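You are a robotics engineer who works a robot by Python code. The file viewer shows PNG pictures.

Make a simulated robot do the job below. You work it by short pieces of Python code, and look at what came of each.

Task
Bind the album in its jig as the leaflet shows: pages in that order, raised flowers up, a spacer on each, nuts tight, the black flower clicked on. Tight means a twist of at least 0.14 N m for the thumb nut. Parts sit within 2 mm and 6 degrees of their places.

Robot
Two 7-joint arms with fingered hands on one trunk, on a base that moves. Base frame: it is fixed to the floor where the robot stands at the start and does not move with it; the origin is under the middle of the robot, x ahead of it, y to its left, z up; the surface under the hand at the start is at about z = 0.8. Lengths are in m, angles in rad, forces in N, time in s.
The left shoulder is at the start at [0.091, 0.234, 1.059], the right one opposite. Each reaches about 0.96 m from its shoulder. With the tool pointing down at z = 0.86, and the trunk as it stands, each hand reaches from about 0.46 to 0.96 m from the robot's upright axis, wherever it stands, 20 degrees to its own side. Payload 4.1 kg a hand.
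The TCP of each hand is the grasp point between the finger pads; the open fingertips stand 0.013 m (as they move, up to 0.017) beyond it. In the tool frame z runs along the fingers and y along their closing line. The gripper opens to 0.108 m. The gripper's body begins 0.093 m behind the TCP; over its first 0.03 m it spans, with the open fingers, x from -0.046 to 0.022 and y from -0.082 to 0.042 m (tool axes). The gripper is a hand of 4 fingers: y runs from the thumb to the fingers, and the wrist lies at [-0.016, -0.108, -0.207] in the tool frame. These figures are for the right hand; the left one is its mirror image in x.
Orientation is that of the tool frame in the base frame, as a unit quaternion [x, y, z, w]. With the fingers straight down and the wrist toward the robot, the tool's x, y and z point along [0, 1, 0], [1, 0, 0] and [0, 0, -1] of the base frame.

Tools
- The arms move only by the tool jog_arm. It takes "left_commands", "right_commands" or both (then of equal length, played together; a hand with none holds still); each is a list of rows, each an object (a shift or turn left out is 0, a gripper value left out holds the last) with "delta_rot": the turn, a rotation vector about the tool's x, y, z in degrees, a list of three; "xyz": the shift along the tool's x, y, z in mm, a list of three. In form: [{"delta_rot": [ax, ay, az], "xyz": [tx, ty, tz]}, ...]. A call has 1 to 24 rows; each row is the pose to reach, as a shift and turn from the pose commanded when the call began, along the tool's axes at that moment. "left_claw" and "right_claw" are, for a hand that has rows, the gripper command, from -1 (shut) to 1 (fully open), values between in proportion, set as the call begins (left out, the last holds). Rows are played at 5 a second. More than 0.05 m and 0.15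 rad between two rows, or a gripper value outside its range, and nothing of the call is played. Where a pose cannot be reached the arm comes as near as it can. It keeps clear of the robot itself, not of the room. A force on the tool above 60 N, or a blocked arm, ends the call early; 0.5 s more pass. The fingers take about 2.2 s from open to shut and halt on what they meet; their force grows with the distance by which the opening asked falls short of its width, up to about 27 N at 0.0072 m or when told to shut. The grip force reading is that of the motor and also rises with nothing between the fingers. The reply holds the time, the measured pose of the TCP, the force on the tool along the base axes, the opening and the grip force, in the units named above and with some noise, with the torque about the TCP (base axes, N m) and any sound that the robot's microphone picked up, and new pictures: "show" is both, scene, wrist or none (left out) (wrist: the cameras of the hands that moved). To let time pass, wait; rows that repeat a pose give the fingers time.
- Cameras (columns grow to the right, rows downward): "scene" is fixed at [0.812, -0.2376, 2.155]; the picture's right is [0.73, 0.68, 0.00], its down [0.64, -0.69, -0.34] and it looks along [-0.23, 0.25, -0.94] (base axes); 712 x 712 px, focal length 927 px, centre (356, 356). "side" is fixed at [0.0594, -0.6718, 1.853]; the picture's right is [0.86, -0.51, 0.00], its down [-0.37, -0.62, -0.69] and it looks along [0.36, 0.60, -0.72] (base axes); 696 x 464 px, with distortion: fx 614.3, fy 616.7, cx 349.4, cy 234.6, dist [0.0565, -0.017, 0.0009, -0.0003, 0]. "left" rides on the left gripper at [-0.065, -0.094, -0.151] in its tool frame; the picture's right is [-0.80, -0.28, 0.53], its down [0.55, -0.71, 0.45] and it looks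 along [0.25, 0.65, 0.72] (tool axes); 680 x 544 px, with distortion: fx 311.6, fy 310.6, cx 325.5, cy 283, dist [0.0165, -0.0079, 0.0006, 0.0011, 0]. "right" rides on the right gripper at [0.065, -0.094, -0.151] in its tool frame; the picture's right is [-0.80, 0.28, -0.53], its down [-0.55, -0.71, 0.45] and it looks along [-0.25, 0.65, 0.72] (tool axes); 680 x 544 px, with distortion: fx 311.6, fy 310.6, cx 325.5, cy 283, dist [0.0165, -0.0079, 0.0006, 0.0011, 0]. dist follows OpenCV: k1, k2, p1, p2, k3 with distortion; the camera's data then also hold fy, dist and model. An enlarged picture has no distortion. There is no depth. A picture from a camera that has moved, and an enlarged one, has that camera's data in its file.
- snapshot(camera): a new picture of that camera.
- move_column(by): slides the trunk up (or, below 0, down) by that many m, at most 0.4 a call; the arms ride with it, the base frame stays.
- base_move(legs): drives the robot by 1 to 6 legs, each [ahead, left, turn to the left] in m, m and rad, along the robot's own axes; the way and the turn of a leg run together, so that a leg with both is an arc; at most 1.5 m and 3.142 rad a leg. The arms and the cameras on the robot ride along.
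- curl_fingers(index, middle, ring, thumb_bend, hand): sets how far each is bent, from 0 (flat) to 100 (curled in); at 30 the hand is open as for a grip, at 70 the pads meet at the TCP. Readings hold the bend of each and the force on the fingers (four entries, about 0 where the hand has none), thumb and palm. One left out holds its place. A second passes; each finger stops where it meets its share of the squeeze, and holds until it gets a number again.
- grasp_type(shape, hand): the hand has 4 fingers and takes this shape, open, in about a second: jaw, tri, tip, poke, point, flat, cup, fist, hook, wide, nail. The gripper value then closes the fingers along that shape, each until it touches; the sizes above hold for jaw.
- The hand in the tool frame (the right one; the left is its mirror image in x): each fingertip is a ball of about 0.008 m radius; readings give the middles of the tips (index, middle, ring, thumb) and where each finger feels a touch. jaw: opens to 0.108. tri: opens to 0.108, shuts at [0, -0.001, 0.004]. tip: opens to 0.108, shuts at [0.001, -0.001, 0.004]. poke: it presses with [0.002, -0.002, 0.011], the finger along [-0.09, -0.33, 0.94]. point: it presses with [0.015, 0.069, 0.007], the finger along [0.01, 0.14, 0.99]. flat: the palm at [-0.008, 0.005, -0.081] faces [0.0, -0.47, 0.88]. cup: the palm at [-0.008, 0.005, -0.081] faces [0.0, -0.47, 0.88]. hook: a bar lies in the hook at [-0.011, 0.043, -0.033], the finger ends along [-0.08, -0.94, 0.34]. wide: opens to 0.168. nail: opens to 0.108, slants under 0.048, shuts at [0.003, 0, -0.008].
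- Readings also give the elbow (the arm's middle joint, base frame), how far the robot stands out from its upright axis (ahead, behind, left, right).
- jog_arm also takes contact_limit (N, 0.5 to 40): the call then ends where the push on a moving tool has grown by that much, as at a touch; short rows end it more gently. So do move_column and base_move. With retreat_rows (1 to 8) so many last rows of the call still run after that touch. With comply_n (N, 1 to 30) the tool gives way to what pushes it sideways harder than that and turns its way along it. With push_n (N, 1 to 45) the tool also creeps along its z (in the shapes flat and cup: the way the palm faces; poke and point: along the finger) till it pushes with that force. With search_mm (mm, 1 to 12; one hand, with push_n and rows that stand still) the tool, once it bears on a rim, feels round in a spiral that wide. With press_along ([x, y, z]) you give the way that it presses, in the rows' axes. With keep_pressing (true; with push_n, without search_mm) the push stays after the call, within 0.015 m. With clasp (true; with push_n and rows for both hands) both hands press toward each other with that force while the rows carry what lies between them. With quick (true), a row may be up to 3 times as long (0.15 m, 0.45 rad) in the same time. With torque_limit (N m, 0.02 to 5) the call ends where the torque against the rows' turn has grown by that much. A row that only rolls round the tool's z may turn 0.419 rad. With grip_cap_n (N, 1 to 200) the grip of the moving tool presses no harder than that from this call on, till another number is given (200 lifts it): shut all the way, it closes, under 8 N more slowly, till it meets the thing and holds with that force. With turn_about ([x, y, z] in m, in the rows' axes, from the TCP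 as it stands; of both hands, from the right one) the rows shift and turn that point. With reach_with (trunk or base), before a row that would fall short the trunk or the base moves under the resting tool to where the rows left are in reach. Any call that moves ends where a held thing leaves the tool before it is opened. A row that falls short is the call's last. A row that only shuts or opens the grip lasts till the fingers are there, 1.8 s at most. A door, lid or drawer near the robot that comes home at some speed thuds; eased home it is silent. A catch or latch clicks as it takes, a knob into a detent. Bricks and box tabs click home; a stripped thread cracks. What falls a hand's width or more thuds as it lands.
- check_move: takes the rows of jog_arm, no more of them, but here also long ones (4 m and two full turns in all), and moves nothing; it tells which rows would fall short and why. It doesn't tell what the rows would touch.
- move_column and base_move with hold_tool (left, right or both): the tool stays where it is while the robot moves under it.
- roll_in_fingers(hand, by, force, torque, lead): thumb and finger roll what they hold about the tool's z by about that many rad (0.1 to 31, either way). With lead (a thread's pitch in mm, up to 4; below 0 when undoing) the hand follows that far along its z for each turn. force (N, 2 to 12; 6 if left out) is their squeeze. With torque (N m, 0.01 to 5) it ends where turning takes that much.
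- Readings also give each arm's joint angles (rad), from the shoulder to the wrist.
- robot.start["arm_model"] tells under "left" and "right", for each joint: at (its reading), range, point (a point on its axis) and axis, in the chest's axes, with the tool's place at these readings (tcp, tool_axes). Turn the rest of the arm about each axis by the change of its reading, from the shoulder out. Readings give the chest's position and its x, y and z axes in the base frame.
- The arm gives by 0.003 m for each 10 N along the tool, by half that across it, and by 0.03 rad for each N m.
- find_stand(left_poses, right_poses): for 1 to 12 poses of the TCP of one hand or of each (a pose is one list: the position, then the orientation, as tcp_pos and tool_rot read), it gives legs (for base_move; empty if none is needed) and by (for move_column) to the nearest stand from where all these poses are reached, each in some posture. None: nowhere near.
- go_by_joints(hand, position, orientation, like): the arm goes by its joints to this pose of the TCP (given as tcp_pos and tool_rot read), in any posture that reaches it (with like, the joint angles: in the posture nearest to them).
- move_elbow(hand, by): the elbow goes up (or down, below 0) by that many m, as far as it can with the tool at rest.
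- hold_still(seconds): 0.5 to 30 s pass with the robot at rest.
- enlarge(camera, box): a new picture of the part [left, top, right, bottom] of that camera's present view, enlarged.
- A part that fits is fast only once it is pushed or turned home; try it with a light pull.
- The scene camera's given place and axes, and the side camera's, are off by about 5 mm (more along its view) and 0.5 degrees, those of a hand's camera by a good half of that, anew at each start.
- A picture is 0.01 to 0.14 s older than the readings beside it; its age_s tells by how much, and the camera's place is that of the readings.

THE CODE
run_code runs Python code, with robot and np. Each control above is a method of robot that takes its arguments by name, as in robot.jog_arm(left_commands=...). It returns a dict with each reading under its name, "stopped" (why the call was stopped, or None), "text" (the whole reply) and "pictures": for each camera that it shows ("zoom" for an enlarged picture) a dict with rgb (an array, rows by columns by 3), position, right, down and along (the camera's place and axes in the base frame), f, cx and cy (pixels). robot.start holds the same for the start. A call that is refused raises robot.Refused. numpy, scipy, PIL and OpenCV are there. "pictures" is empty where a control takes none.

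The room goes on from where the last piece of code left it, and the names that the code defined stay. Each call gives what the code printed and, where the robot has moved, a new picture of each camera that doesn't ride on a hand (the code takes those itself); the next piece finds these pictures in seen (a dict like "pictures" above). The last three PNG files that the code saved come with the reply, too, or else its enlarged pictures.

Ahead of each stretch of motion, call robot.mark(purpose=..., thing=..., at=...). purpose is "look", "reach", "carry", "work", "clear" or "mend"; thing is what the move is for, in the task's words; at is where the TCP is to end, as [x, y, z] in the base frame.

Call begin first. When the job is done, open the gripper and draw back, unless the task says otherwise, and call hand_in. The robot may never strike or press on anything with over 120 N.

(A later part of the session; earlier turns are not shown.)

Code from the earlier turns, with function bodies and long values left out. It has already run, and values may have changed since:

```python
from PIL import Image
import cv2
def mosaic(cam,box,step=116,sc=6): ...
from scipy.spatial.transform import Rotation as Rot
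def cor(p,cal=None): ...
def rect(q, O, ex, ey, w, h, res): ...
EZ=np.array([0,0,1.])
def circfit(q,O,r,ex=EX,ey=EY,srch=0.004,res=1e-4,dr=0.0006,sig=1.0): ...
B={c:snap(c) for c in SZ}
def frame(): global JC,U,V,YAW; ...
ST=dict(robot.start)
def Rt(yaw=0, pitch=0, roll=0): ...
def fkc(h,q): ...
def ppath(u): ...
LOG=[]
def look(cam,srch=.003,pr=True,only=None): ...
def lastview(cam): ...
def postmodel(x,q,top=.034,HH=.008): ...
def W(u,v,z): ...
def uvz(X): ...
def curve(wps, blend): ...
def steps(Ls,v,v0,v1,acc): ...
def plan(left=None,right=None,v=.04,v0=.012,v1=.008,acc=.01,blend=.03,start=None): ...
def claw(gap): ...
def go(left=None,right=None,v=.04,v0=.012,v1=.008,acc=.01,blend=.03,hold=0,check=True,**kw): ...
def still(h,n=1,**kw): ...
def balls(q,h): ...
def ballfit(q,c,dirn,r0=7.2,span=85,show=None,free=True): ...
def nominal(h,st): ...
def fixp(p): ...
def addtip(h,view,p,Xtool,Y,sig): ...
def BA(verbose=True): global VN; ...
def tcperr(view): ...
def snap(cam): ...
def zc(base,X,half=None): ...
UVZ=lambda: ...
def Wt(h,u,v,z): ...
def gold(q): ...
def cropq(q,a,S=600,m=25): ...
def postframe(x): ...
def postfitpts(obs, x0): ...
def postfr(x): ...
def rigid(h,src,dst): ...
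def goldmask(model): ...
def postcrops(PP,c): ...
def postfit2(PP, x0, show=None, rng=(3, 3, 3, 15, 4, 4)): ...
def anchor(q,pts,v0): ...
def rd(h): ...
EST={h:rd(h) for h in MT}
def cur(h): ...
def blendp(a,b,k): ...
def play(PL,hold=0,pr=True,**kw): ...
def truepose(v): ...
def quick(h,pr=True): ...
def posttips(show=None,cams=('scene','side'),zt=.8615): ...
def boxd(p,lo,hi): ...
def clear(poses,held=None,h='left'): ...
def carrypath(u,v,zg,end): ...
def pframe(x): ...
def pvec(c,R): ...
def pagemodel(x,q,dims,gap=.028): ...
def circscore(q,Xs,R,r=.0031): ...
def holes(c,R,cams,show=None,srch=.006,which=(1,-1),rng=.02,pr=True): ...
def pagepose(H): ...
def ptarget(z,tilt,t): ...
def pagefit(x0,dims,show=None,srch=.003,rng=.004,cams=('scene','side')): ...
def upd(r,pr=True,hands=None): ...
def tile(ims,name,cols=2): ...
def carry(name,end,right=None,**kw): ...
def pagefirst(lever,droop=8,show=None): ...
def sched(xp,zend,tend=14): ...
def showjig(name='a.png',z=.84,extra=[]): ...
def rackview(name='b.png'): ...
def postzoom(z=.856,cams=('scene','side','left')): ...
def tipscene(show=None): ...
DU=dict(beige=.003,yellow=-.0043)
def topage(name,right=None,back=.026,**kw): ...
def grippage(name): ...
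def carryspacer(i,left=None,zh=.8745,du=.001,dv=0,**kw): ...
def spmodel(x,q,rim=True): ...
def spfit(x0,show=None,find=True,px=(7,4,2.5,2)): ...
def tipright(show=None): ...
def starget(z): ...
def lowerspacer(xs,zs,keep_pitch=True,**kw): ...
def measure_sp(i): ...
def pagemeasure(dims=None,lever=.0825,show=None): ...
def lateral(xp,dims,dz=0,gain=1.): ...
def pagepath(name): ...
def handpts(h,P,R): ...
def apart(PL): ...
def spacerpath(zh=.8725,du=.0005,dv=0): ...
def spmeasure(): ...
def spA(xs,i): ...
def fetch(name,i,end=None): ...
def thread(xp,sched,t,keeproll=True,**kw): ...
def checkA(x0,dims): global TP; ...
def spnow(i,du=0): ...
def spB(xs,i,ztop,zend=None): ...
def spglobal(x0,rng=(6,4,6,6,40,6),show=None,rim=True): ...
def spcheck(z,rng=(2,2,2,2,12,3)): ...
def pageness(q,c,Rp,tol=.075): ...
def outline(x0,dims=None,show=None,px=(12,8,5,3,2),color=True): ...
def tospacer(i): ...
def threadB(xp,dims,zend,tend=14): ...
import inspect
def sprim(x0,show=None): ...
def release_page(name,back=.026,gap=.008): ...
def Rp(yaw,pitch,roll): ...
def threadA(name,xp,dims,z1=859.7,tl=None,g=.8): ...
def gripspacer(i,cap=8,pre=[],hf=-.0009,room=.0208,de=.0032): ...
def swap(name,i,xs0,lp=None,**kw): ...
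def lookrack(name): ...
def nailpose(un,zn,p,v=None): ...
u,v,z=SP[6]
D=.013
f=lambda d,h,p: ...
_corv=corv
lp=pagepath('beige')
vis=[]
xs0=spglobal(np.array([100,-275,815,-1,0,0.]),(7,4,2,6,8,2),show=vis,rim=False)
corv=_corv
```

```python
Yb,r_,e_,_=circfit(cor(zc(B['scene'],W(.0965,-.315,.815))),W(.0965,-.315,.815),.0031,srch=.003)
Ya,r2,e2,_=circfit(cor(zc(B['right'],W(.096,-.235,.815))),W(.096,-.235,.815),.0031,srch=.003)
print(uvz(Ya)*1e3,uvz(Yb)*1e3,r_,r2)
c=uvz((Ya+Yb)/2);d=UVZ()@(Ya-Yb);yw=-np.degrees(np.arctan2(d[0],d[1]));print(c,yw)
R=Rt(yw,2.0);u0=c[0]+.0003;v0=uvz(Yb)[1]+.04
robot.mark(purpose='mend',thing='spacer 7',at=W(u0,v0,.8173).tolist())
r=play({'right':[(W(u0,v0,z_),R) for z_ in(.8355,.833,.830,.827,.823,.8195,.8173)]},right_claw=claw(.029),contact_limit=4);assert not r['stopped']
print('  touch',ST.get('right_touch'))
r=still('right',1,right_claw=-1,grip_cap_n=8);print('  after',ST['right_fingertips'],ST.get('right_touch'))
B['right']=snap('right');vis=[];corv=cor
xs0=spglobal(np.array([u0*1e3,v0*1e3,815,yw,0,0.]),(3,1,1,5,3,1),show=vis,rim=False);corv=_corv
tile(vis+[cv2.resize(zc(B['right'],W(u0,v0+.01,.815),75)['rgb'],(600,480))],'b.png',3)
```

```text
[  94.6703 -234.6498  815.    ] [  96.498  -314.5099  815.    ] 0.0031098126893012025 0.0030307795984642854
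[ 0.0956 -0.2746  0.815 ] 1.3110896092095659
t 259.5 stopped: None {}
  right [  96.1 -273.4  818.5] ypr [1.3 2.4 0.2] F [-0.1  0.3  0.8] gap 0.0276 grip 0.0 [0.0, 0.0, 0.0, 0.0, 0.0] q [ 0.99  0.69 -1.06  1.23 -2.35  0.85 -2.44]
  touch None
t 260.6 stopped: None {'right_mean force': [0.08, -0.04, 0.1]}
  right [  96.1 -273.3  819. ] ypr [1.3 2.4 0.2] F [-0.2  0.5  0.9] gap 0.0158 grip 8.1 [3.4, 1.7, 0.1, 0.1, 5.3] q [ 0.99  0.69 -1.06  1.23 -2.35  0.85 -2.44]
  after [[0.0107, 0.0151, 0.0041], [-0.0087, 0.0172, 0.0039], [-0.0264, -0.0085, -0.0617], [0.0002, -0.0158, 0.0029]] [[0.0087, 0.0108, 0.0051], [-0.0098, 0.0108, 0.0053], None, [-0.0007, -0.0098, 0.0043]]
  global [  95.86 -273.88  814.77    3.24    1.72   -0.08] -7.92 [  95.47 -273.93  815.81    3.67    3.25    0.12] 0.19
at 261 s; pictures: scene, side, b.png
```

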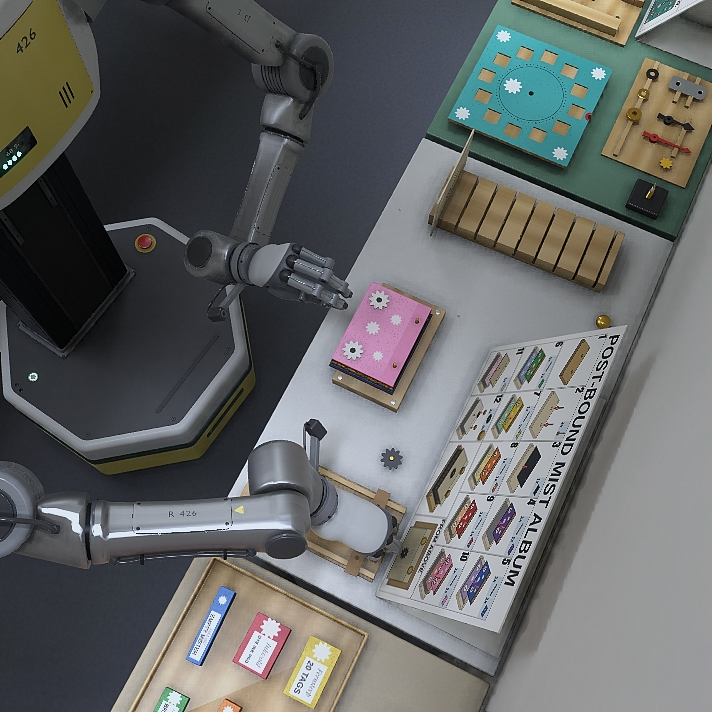

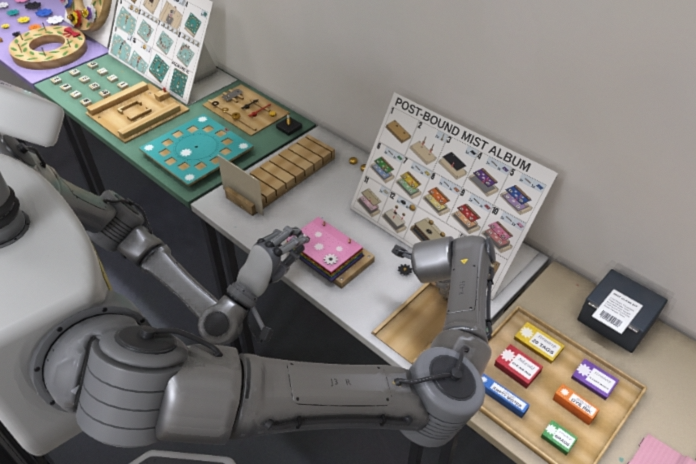

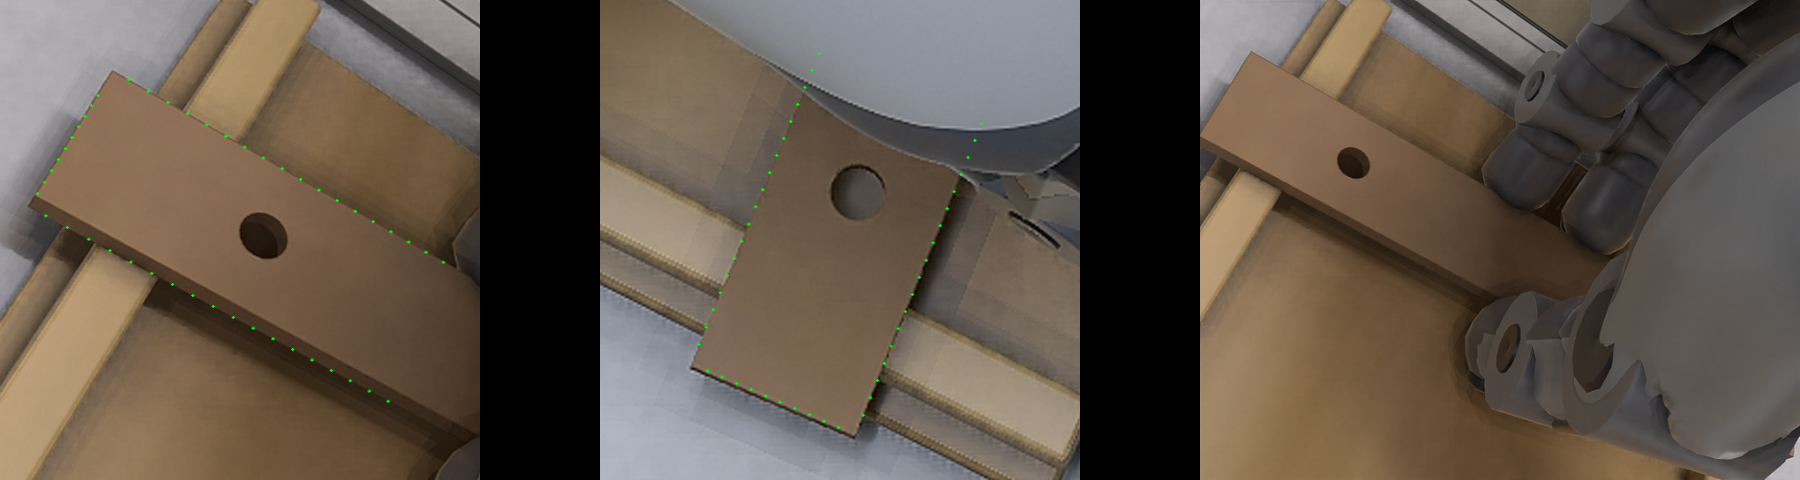

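```python
P,R=cur('right')
r=play({'right':[(P-[0,0,h],R) for h in(0,.0003,.001,.0018)]},right_claw=claw(.023),contact_limit=4)
print('  touch',ST.get('right_touch'))
r=still('right',1,right_claw=-1,grip_cap_n=8);print('  after',ST['right_fingertips'],ST.get('right_touch'))
B['right']=snap('right');vis=[];corv=cor
xs0=spglobal(np.array([u0*1e3,v0*1e3,815,2,0,0.]),(3,1,1,5,3,1),show=vis,rim=False);corv=_corv
tile(vis+[cv2.resize(zc(B['right'],W(u0,v0+.01,.815),75)['rgb'],(600,480))],'b.png',3)
```

```text
t 262.5 stopped: None {}
  right [  95.2 -273.7  818.5] ypr [1.3 2.4 0.2] F [-0.5  0.3  2.4] gap 0.0213 grip 0.1 [0.0, 0.1, 0.1, 0.0, 1.7] q [ 0.99  0.69 -1.06  1.23 -2.35  0.85 -2.44]
  touch [None, None, None, [0.0029, -0.0232, 0.0124]]
t 263.4 stopped: None {'right_mean force': [-0.35, -0.1, 1.71]}
  right [  94.9 -273.7  818.2] ypr [1.3 2.2 0.2] F [-1.1  1.   1.8] gap 0.0148 grip 8.1 [3.8, 2.8, 0.1, 0.0, 7.7] q [ 0.99  0.69 -1.06  1.23 -2.35  0.85 -2.44]
  after [[0.0093, 0.0145, 0.0049], [-0.0086, 0.0147, 0.0043], [-0.0268, -0.0084, -0.0618], [0.0001, -0.0177, 0.003]] [[0.0093, 0.0087, 0.005], [-0.0098, 0.0105, 0.0037], None, [0.0003, -0.0126, 0.0052]]
  global [  94.47 -273.9   814.12    4.1    -1.16   -0.76] -8.22 [  94.04 -274.01  815.05    4.67    0.92   -0.08] 0.2
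at 263 s; pictures: scene, side, b.png
```

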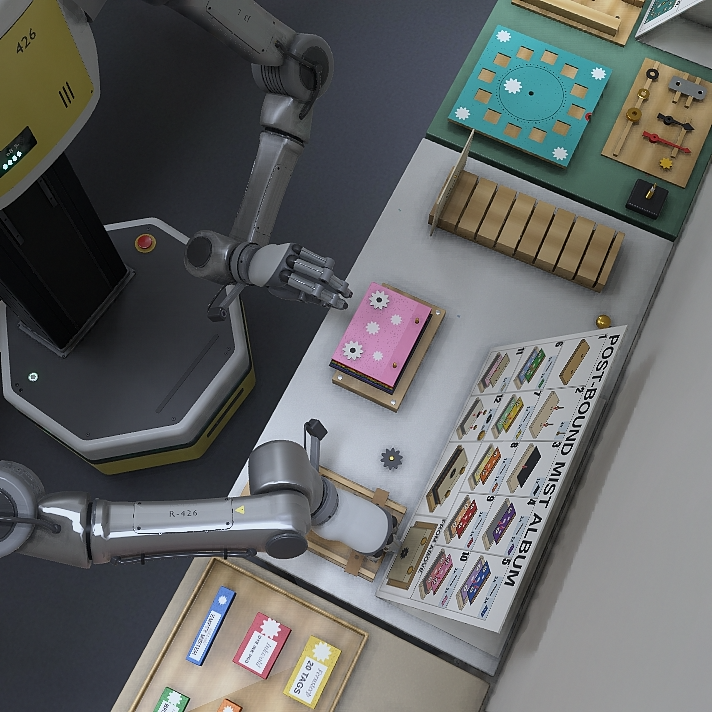

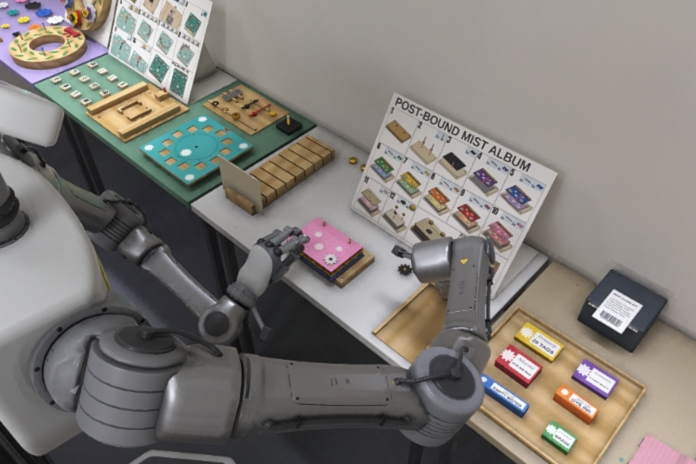

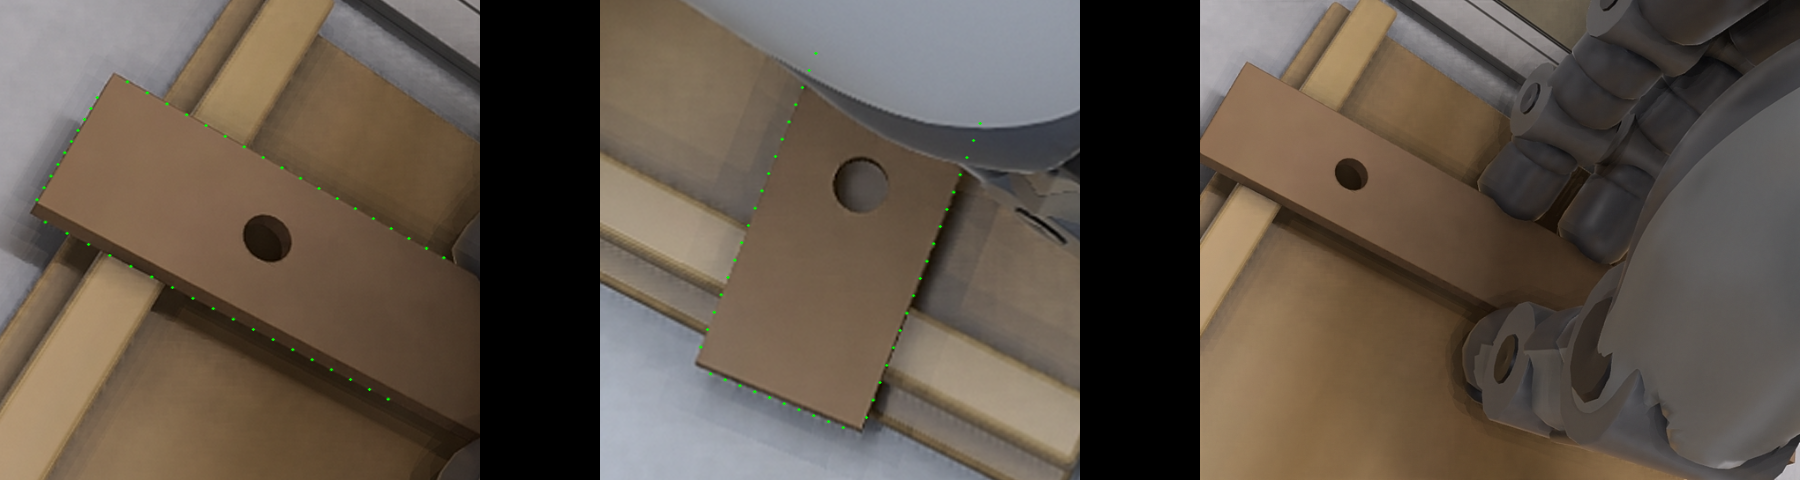

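```python
robot.mark(purpose='carry',thing='spacer 7',at=W(.025,0,.873).tolist())
P,R=cur('right')
r=play({'right':[(P+[0,0,h]-h*.12*U,R) for h in(.002,.005,.010,.016)]})
print(ST['right_fingertips'],ST.get('right_touch'))
B['right']=snap('right');vis=[];corv=cor
xs0=spglobal(np.array([92.5,-274,829.5,4.3,0,0.]),(4,2,3,3,20,5),show=vis,rim=False)
xs0=spfit(xs0,vis);corv=_corv
tile(vis,'b.png',4)
```

```text
t 264.7 stopped: None {}
  right [  94.4 -273.9  833.7] ypr [1.3 2.4 0.2] F [-0.3  0.1 -1.2] gap 0.0127 grip 7.8 [4.5, 3.3, 0.1, 0.1, 8.0] q [ 1.    0.71 -1.06  1.26 -2.34  0.88 -2.43]
[[0.0093, 0.0145, 0.0049], [-0.0093, 0.0161, 0.0044], [-0.0284, -0.0047, -0.0709], [0.0001, -0.0165, 0.0043]] [[0.0103, 0.009, 0.0044], [-0.0096, 0.0103, 0.0036], None, [-0.0003, -0.0106, 0.0043]]
  global [  93.57 -274.08  832.48    3.57    9.62   -0.9 ] -8.14 [  93.48 -274.14  832.72    3.76   10.22   -0.8 ] 0.21
  spacer [  93.04 -274.06  831.65    3.95   10.22   -0.83] [  93.24 -274.11  831.53    3.78    1.75   -1.18] 0.24
at 265 s; pictures: scene, side, b.png
```

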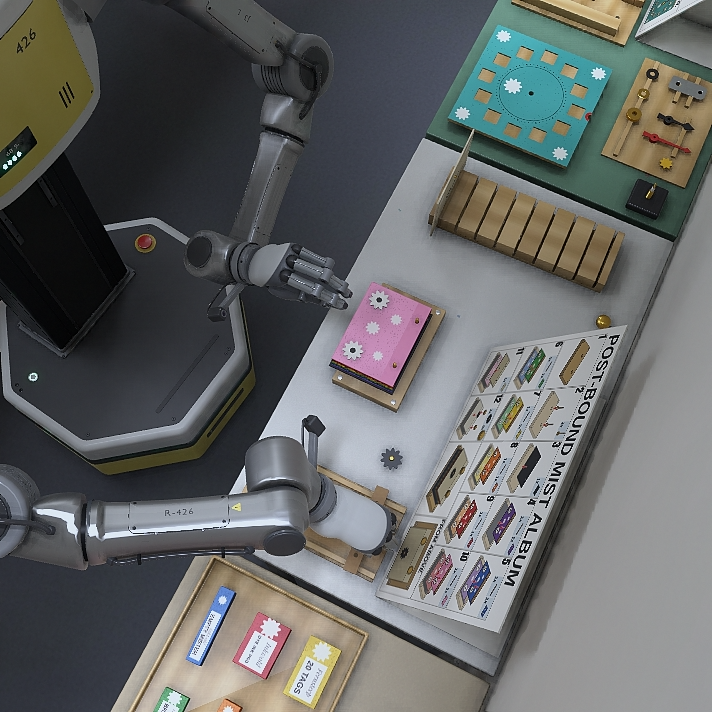

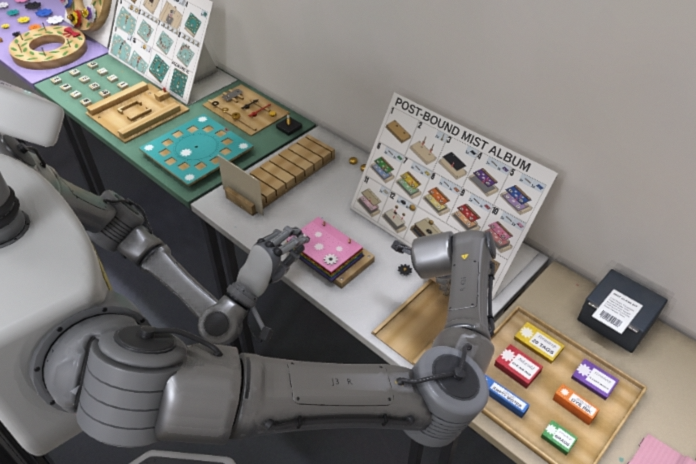

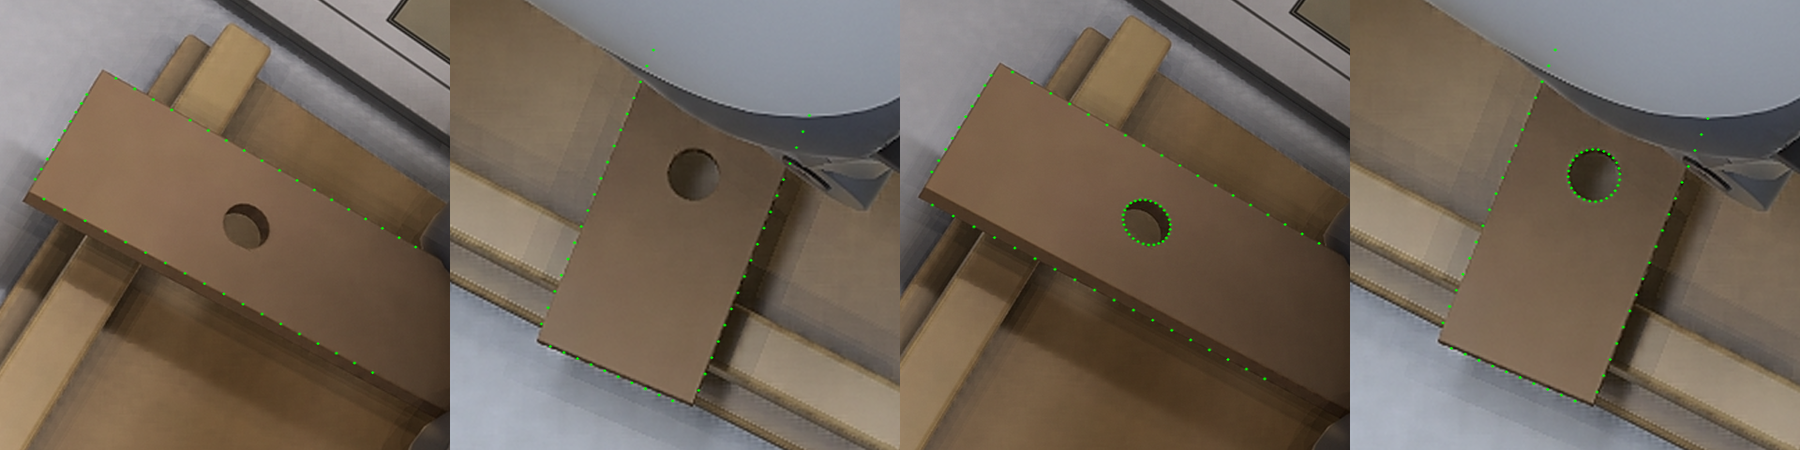

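```python
EST['right']=blendp(EST['right'],rd('right'),.8)
x=xs0.copy();x[4]=0;t=starget(870);t[4]=1.5
Pe,Re=rigid('right',pframe(x),pframe(t));P,R=cur('right');print(uvz(Pe))
rt=[(P+np.array([0,0,.025])-.005*U,R),(W(.04,-.17,.905),blendp((P,R),(P,Re),.6)[1]),(Pe+np.array([0,0,.028])-.02*V,Re),(Pe,Re)]
lp=pagepath('beige');P,R=cur('left');lp[0]=(P+[0,0,.03]+.005*V,R@Rot.from_euler('x',6,degrees=True).as_matrix());lp[1]=(W(-.02,.08,.985),Rt(0,42))
PL=plan(left=lp,right=rt,v=.036,v0=.01,v1=.007,blend=.028);a=apart(PL);print('  apart',a,clear(PL['left'][:-3]));assert a[0]>.03
r=go(left=lp,right=rt,v=.036,v0=.01,v1=.007,blend=.028);assert not r['stopped']
quick('right',False);vis=[]
xs=spfit(starget(870),vis);tile(vis,'b.png',2);print(xs-starget(xs[2]),ST.get('right_touch'))
```

```text
[0.0264 0.0001 0.8718]
  apart (np.float64(0.111), 15, 16) {}
t 269.2 stopped: None {}
  left [-21.4 276.6 925.6] ypr [ 1.3  0.  -0.3] F [0.6 0.7 0.1] gap 0.0121 grip 0.0 [0.0, 0.0, 0.0, 0.1, 0.1] q [ 0.43  1.35 -0.78  2.24  0.56 -1.15  1.3 ]
  right [ 27.3   1.3 870.1] ypr [-2.6  0.6  1.1] F [-0.2 -0.4 -0.9] gap 0.0142 grip 8.6 [4.5, 3.1, 0.0, 0.0, 7.6] q [ 1.17  0.27 -1.12  1.37 -2.59  1.34 -1.93]
  spacer [ 25.94   0.94 867.41  -0.15   0.     0.17] [ 25.85   0.99 867.52  -0.05   1.36   0.46] 0.21
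[ 0.5729  0.8825  0.     -0.2383  1.3614  0.459 ] [[0.0089, 0.0077, 0.0037], [-0.0101, 0.0092, 0.0042], None, [-0.0002, -0.0109, 0.0042]]
at 269 s; pictures: scene, side, b.png
```

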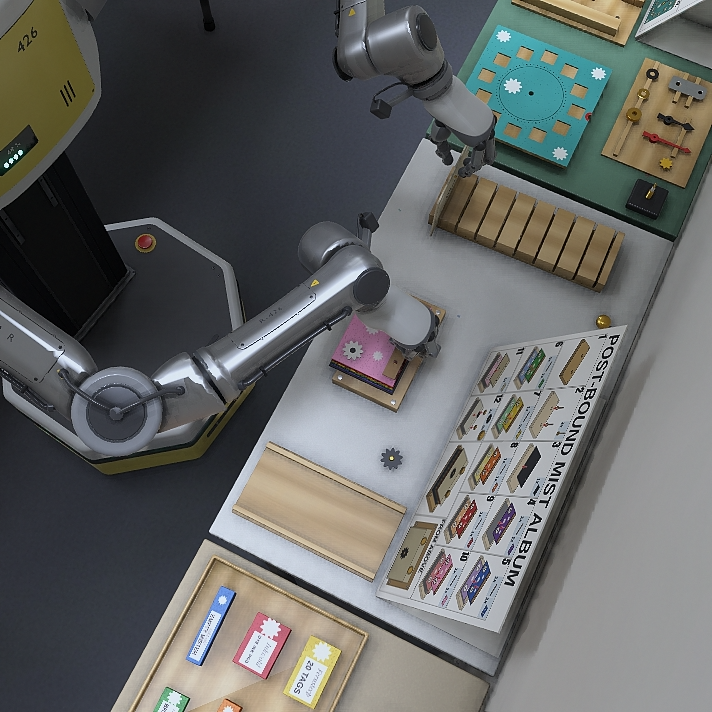

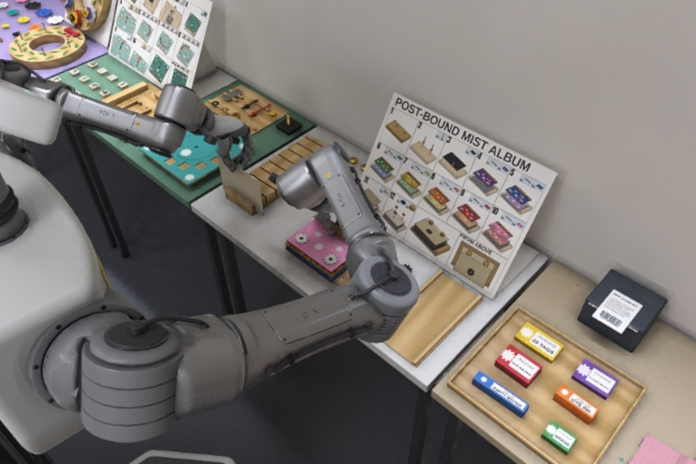

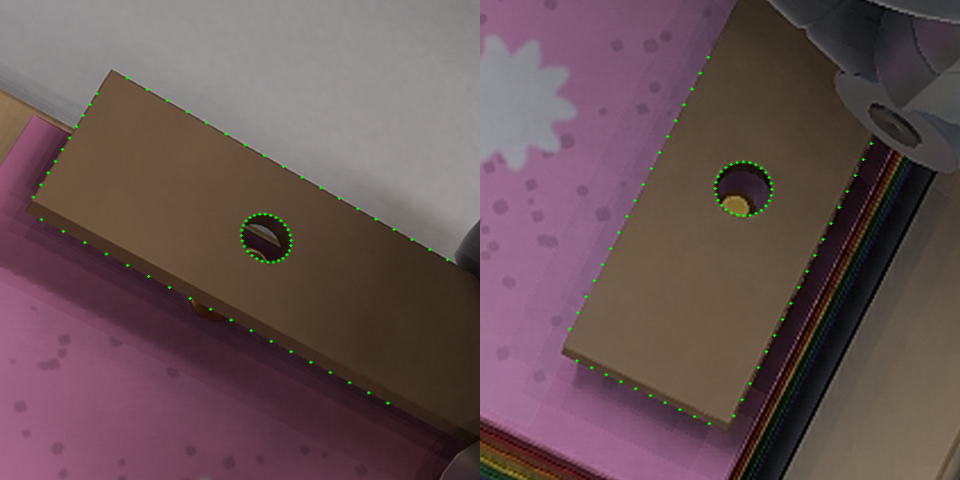

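```python
robot.mark(purpose='carry',thing='spacer 7 onto the posts',at=W(.025,0,.863).tolist())
t=starget(xs[2]);x=xs.copy();x[[0,1,3,5]]=t[[0,1,3,5]]+.75*(xs-t)[[0,1,3,5]]
r=lowerspacer(x,[867,865,862.7,860.6],contact_limit=2.5)
quick('right',False);vis=[];xs=spfit(starget(860.6),vis,find=False,px=(8,5,3,2));print(xs-starget(860.6),ST.get('right_touch'));tile(vis,'b.png',2)
```

```text
t 270.5 stopped: None {}
  right [ 25.7  -0.5 865.1] ypr [-2.1  0.7  0.6] F [-0.2 -0.3 -0.9] gap 0.0151 grip 7.8 [4.5, 3.0, 0.0, 0.0, 7.4] q [ 1.16  0.27 -1.13  1.36 -2.6   1.33 -1.94]
  spacer [ 25.28   0.11 860.6    0.19   0.     0.  ] [ 24.81  -0.44 861.41   0.52   2.04  -0.02] 0.2
[-0.4751 -0.5424  0.8065  0.3304  2.0364 -0.0171] [[0.0088, 0.0086, 0.0042], [-0.0099, 0.0091, 0.004], None, [0.0002, -0.0114, 0.0032]]
at 270 s; pictures: scene, side, b.png
```

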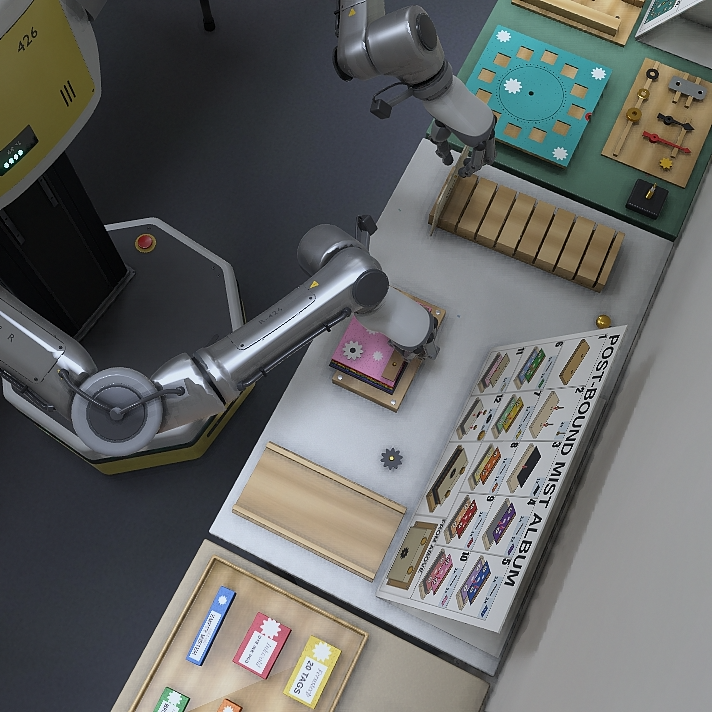

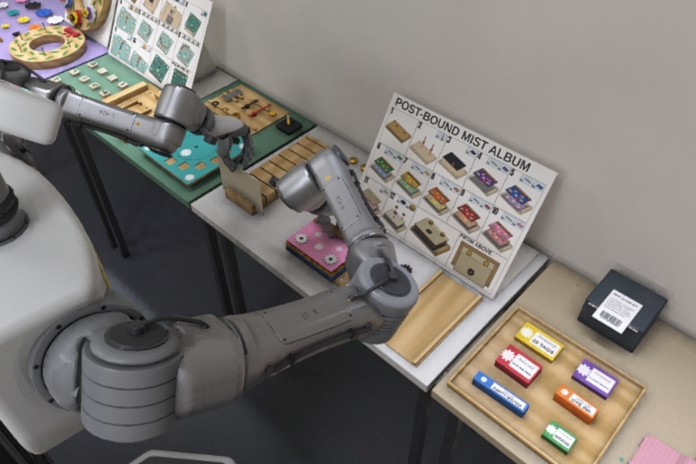

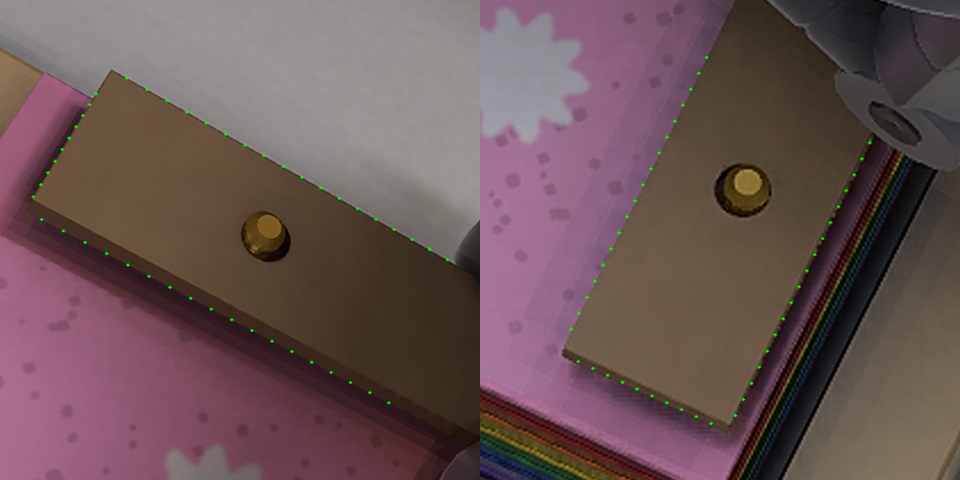

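```python
x=xs.copy();x[1]+=.17;x[3]-=.08
r=lowerspacer(x,[861,860.3],contact_limit=2.5)
quick('right',False);vis=[];xs=spfit(starget(860.3),vis,find=False,px=(8,5,3,2));print(xs-starget(860.3),ST.get('right_touch'));tile(vis,'b.png',2)
```

```text
t 271.4 stopped: None {}
  right [ 25.9   0.8 862.6] ypr [-2.6  2.8  1. ] F [-0.1  0.5 -0.4] gap 0.0128 grip 7.8 [0.0, 0.0, 0.0, 0.0, 0.0] q [ 1.19  0.28 -1.19  1.38 -2.6   1.3  -1.86]
  spacer [ 25.28   0.11 860.3    0.19   0.     0.  ] [ 26.93   0.46 854.44  -0.11   5.9   -0.08] 0.18
[ 1.6521  0.3486 -5.8578 -0.2965  5.8971 -0.077 ] None
at 271 s; pictures: scene, side, b.png
```

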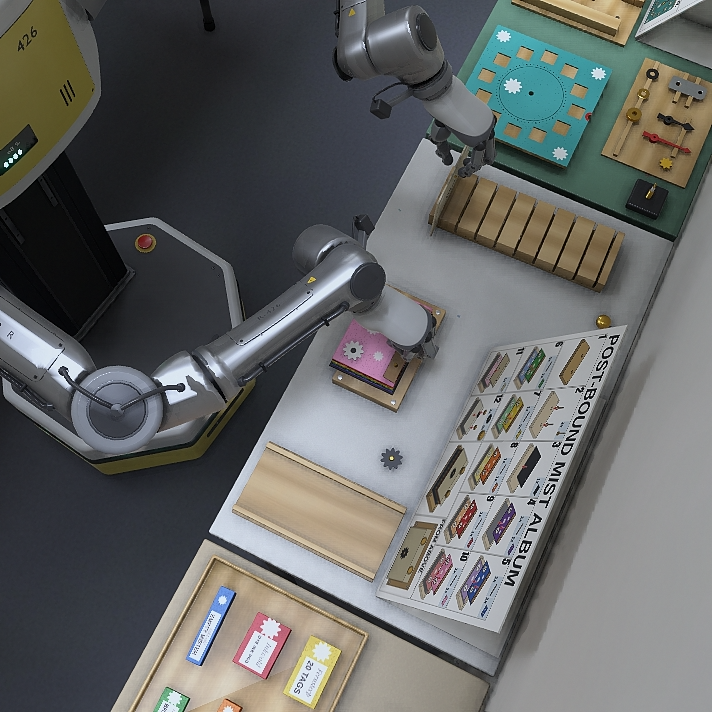

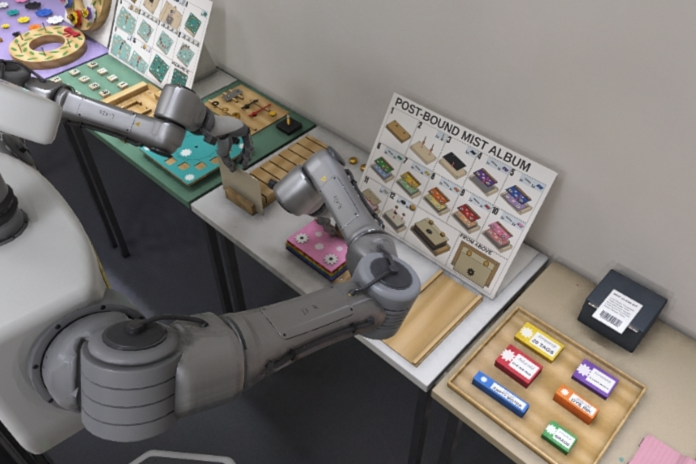

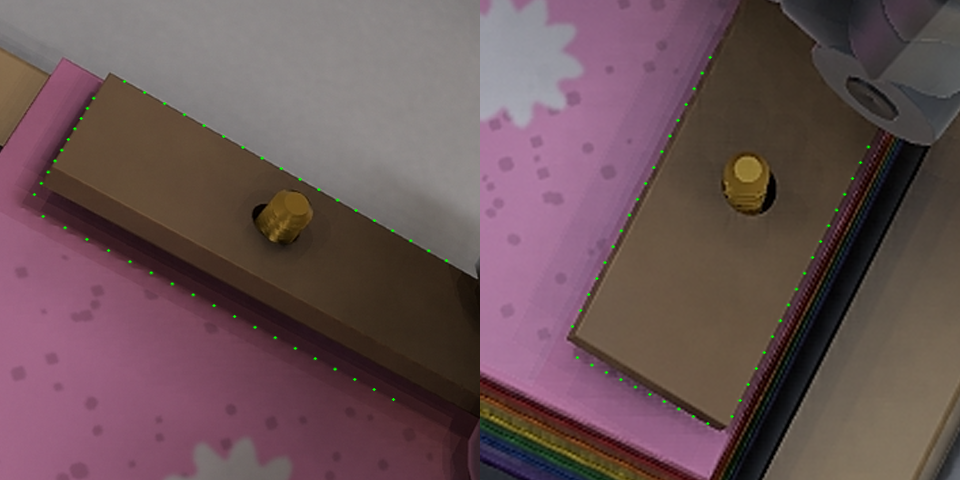

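```python
print(ST['right_fingertips'],ST['right_finger forces'],ST['right_finger_force'],LOG[-1].get('text'))
vis=[];xs=spglobal(np.array([26,.4,856,0,18,0.]),(2,1.5,3,2,14,4),show=vis,rim=False)
tile(vis+[cv2.resize(zc(B['right'],W(.025,.0,.856),60)['rgb'],(600,480)),cv2.resize(zc(B['side'],W(.025,0,.856),30)['rgb'],(720,480))],'b.png',2)
```

```text
[[0.0081, 0.0075, 0.0019], [-0.0098, 0.0106, 0.0022], [-0.0284, -0.0047, -0.0709], [0.0018, -0.007, 0.0004]] [0.0, 0.0, 0.0, 0.0, 0.0, 0.0] 7.8 t: 271.4
left_tcp_pos: [0.4123, 0.4347, 0.9258]
left_tool_rot: [0.591, 0.807, -0.001, 0.002]
left_contact_force: [-0.2, 0.2, -0.1]
left_moment: [0.03, 0.0, -0.03]
left_finger_gap: 0.0121
left_finger_force: 0.0
left_shape: tri
left_bend: [65.0, 65.0, 95.0, 65.0]
left_finger forces: [0.0, 0.0, 0.0, 0.0, 0.0, 0.1]
left_fingertips: [[-0.0106, 0.014, 0.0048], [0.0104, 0.0162, 0.0042], [0.0269, -0.0086, -0.0598], [-0.0002, -0.0154, 0.0027]]
left_joint angles: [0.424, 1.353, -0.785, 2.238, 0.565, -1.148, 1.295]
left_elbow: [0.0062, 0.5941, 1.1673]
right_tcp_pos: [0.535, 0.1831, 0.8629]
right_tool_rot: [0.618, 0.786, 0.025, 0.008]
right_contact_force: [-0.2, 0.5, -0.4]
right_moment: [0.02, 0.03, 0.0]
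right_finger_gap: 0.0128
right_finger_force: 7.8
right_shape: tri
right_bend: [71.0, 69.0, 100.0, 64.0]
right_finger forces: [0.0, 0.0, 0.0, 0.0, 0.0, 0.0]
right_fingertips: [[0.0081, 0.0075, 0.0019], [-0.0098, 0.0106, 0.0022], [-0.0284, -0.0047, -0.0709], [0.0018, -0.007, 0.0004]]
right_joint angles: [1.19, 0.281, -1.19, 1.381, -2.602, 1.304, -1.862]
right_elbow: [0.3953, -0.1966, 1.1232]
right joints allow a turn about the tool's z of: [1.571, -0.873]
trunk travel left (down, up): [-0.75, 0.19]
robot x, y, heading: [-0.0805, -0.0251, 0.148]
stands out: [0.701, 0.289, 0.676, 0.318]
chest position: [-0.0819, -0.0219, 1.2437]
chest axes: [[0.9893, 0.146, -0.0037], [-0.146, 0.9893, -0.002], [0.0033, 0.0026, 1.0]]
  global [ 26.98   1.21 853.53  -0.09   4.     0.56] -9.41 [ 26.84   1.21 853.85  -0.15   4.55   0.42] 0.16
at 271 s; pictures: b.png
```

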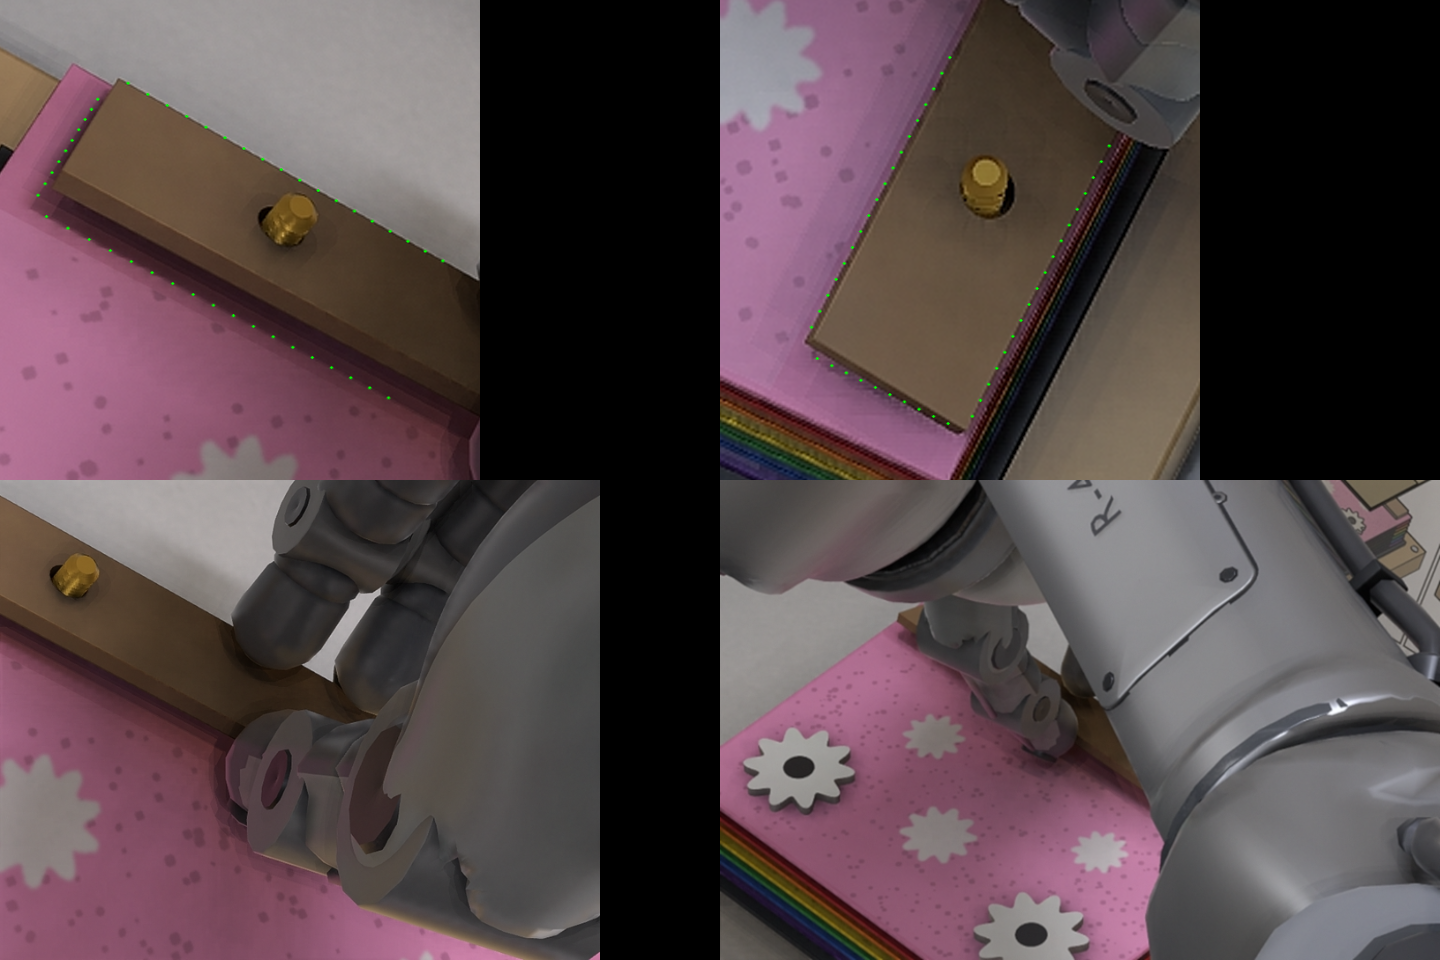

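```python
robot.mark(purpose='clear',thing='spacer 7',at=W(.025,0,.865).tolist())
P,R=cur('right')
r=play({'right':[(P+[0,0,h],R) for h in(.0005,.001,.0015,.0015)]},right_claw=claw(.0235))
print(ST['right_fingertips'],ST.get('right_touch'))
quick('right',False);vis=[];xs=spfit(starget(853.5),vis,find=False,px=(6,4,3,2))
tile(vis+[cv2.resize(zc(B['right'],W(.025,.0,.856),60)['rgb'],(600,480)),cv2.resize(zc(B['side'],W(.025,0,.856),30)['rgb'],(720,480))],'b.png',2)
```

```text
t 272.9 stopped: None {}
  right [ 27.    0.6 862.8] ypr [-2.5  2.7  1.1] F [0.5 0.5 0.5] gap 0.0245 grip 0.1 [0.0, 0.0, 0.1, 0.1, 0.0] q [ 1.19  0.28 -1.19  1.38 -2.6   1.31 -1.86]
[[0.01, 0.0182, 0.0044], [-0.0094, 0.0194, 0.0047], [-0.0279, -0.0076, -0.0595], [-0.0009, -0.0201, 0.0024]] None
  spacer [ 25.28   0.11 853.5    0.19   0.     0.  ] [ 25.78   0.47 852.79   0.06   0.65   0.12] 0.1
at 273 s; pictures: scene, side, b.png
```

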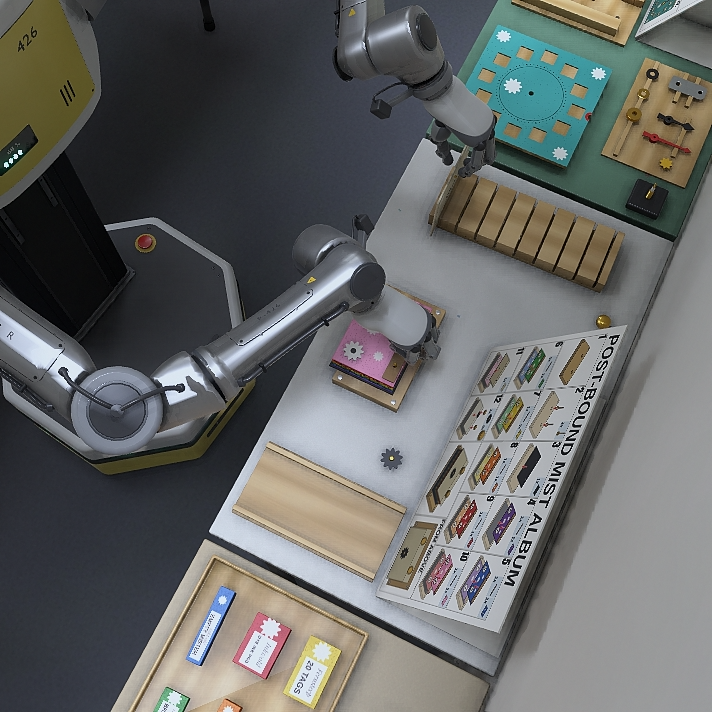

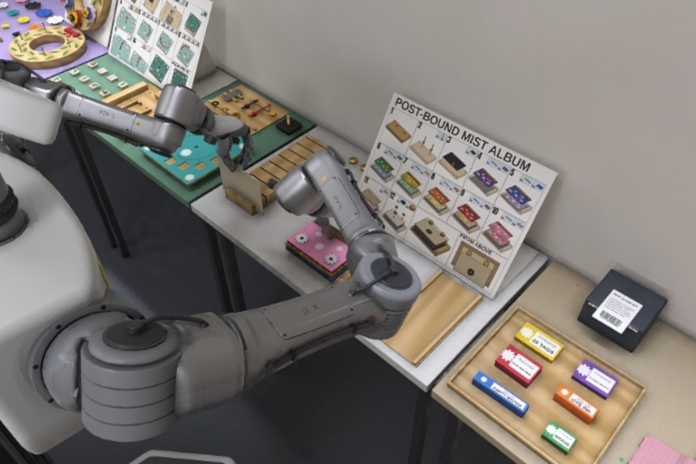

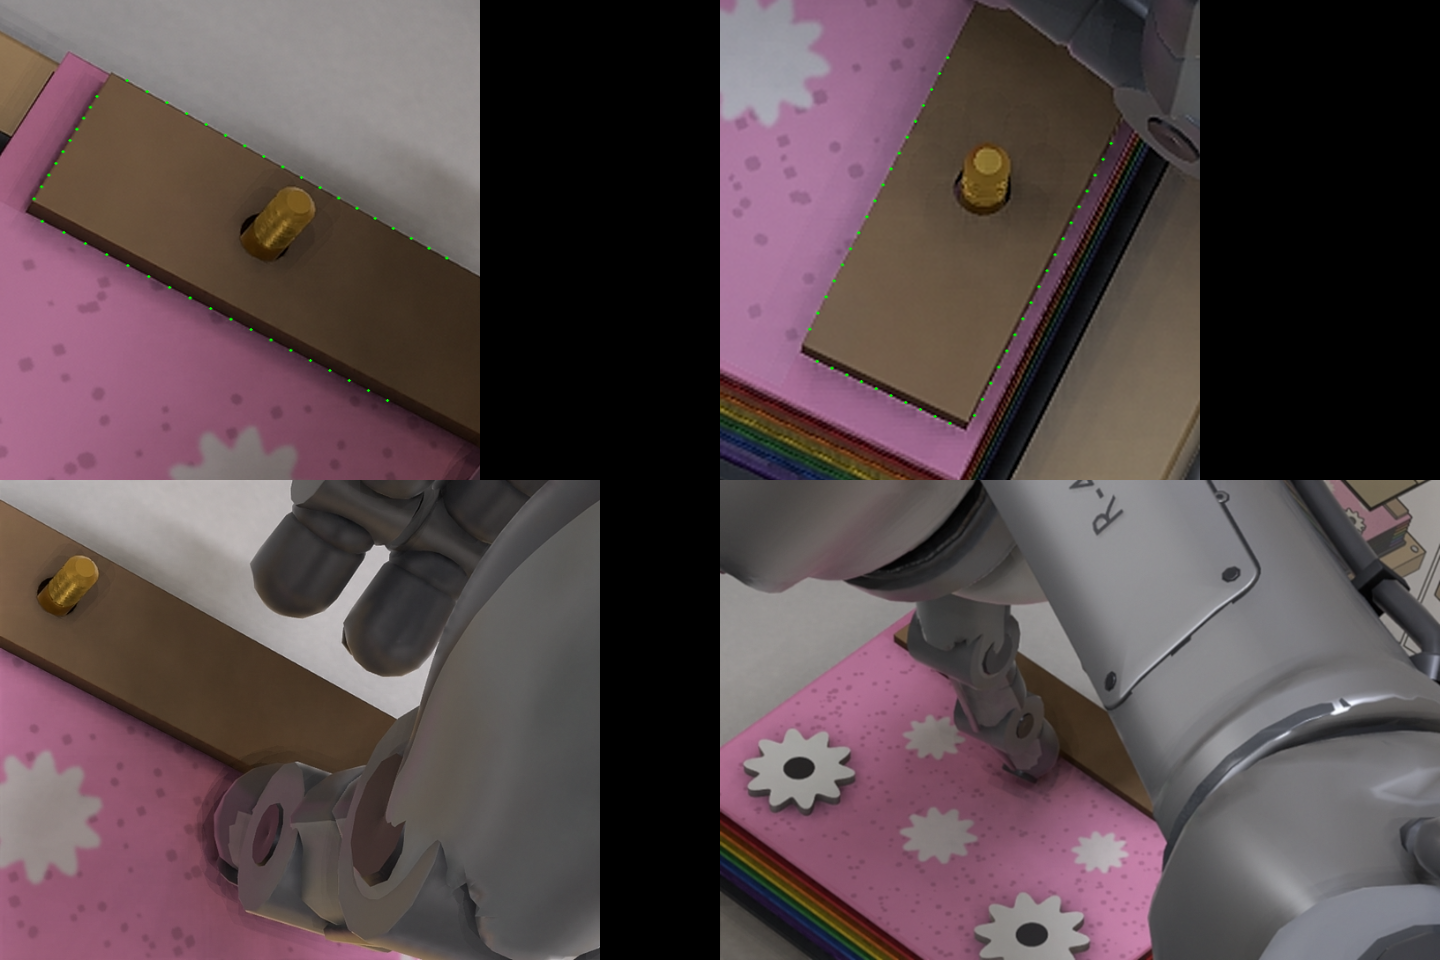

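```python
M=mosaic('scene',[370,385,510,600]);M['cam']='scene'
LU=.5*U+.866*EZ
im=rect(cor(M),W(.143,-.14,.803)+.052*LU,-V,-LU,.43,.11,.00025)
Image.fromarray(im).save('a.png')
tile(lookrack('beige')+[cv2.resize(zc(B['scene'],W(.0793,-.159,.808),30)['rgb'],(480,480)),cv2.resize(zc(B['side'],W(.0793,-.159,.808),20)['rgb'],(720,480))],'b.png',2)
tile([cv2.resize(zc(B['scene'],W(.282,.17,.808),30)['rgb'],(480,480)),cv2.resize(zc(B['side'],W(.282,.165,.808),20)['rgb'],(720,480)),cv2.resize(zc(B['left'],W(.282,.165,.808),45)['rgb'],(600,480))],'c.png',3)
```

```text
at 273 s; pictures: a.png, b.png, c.png
```

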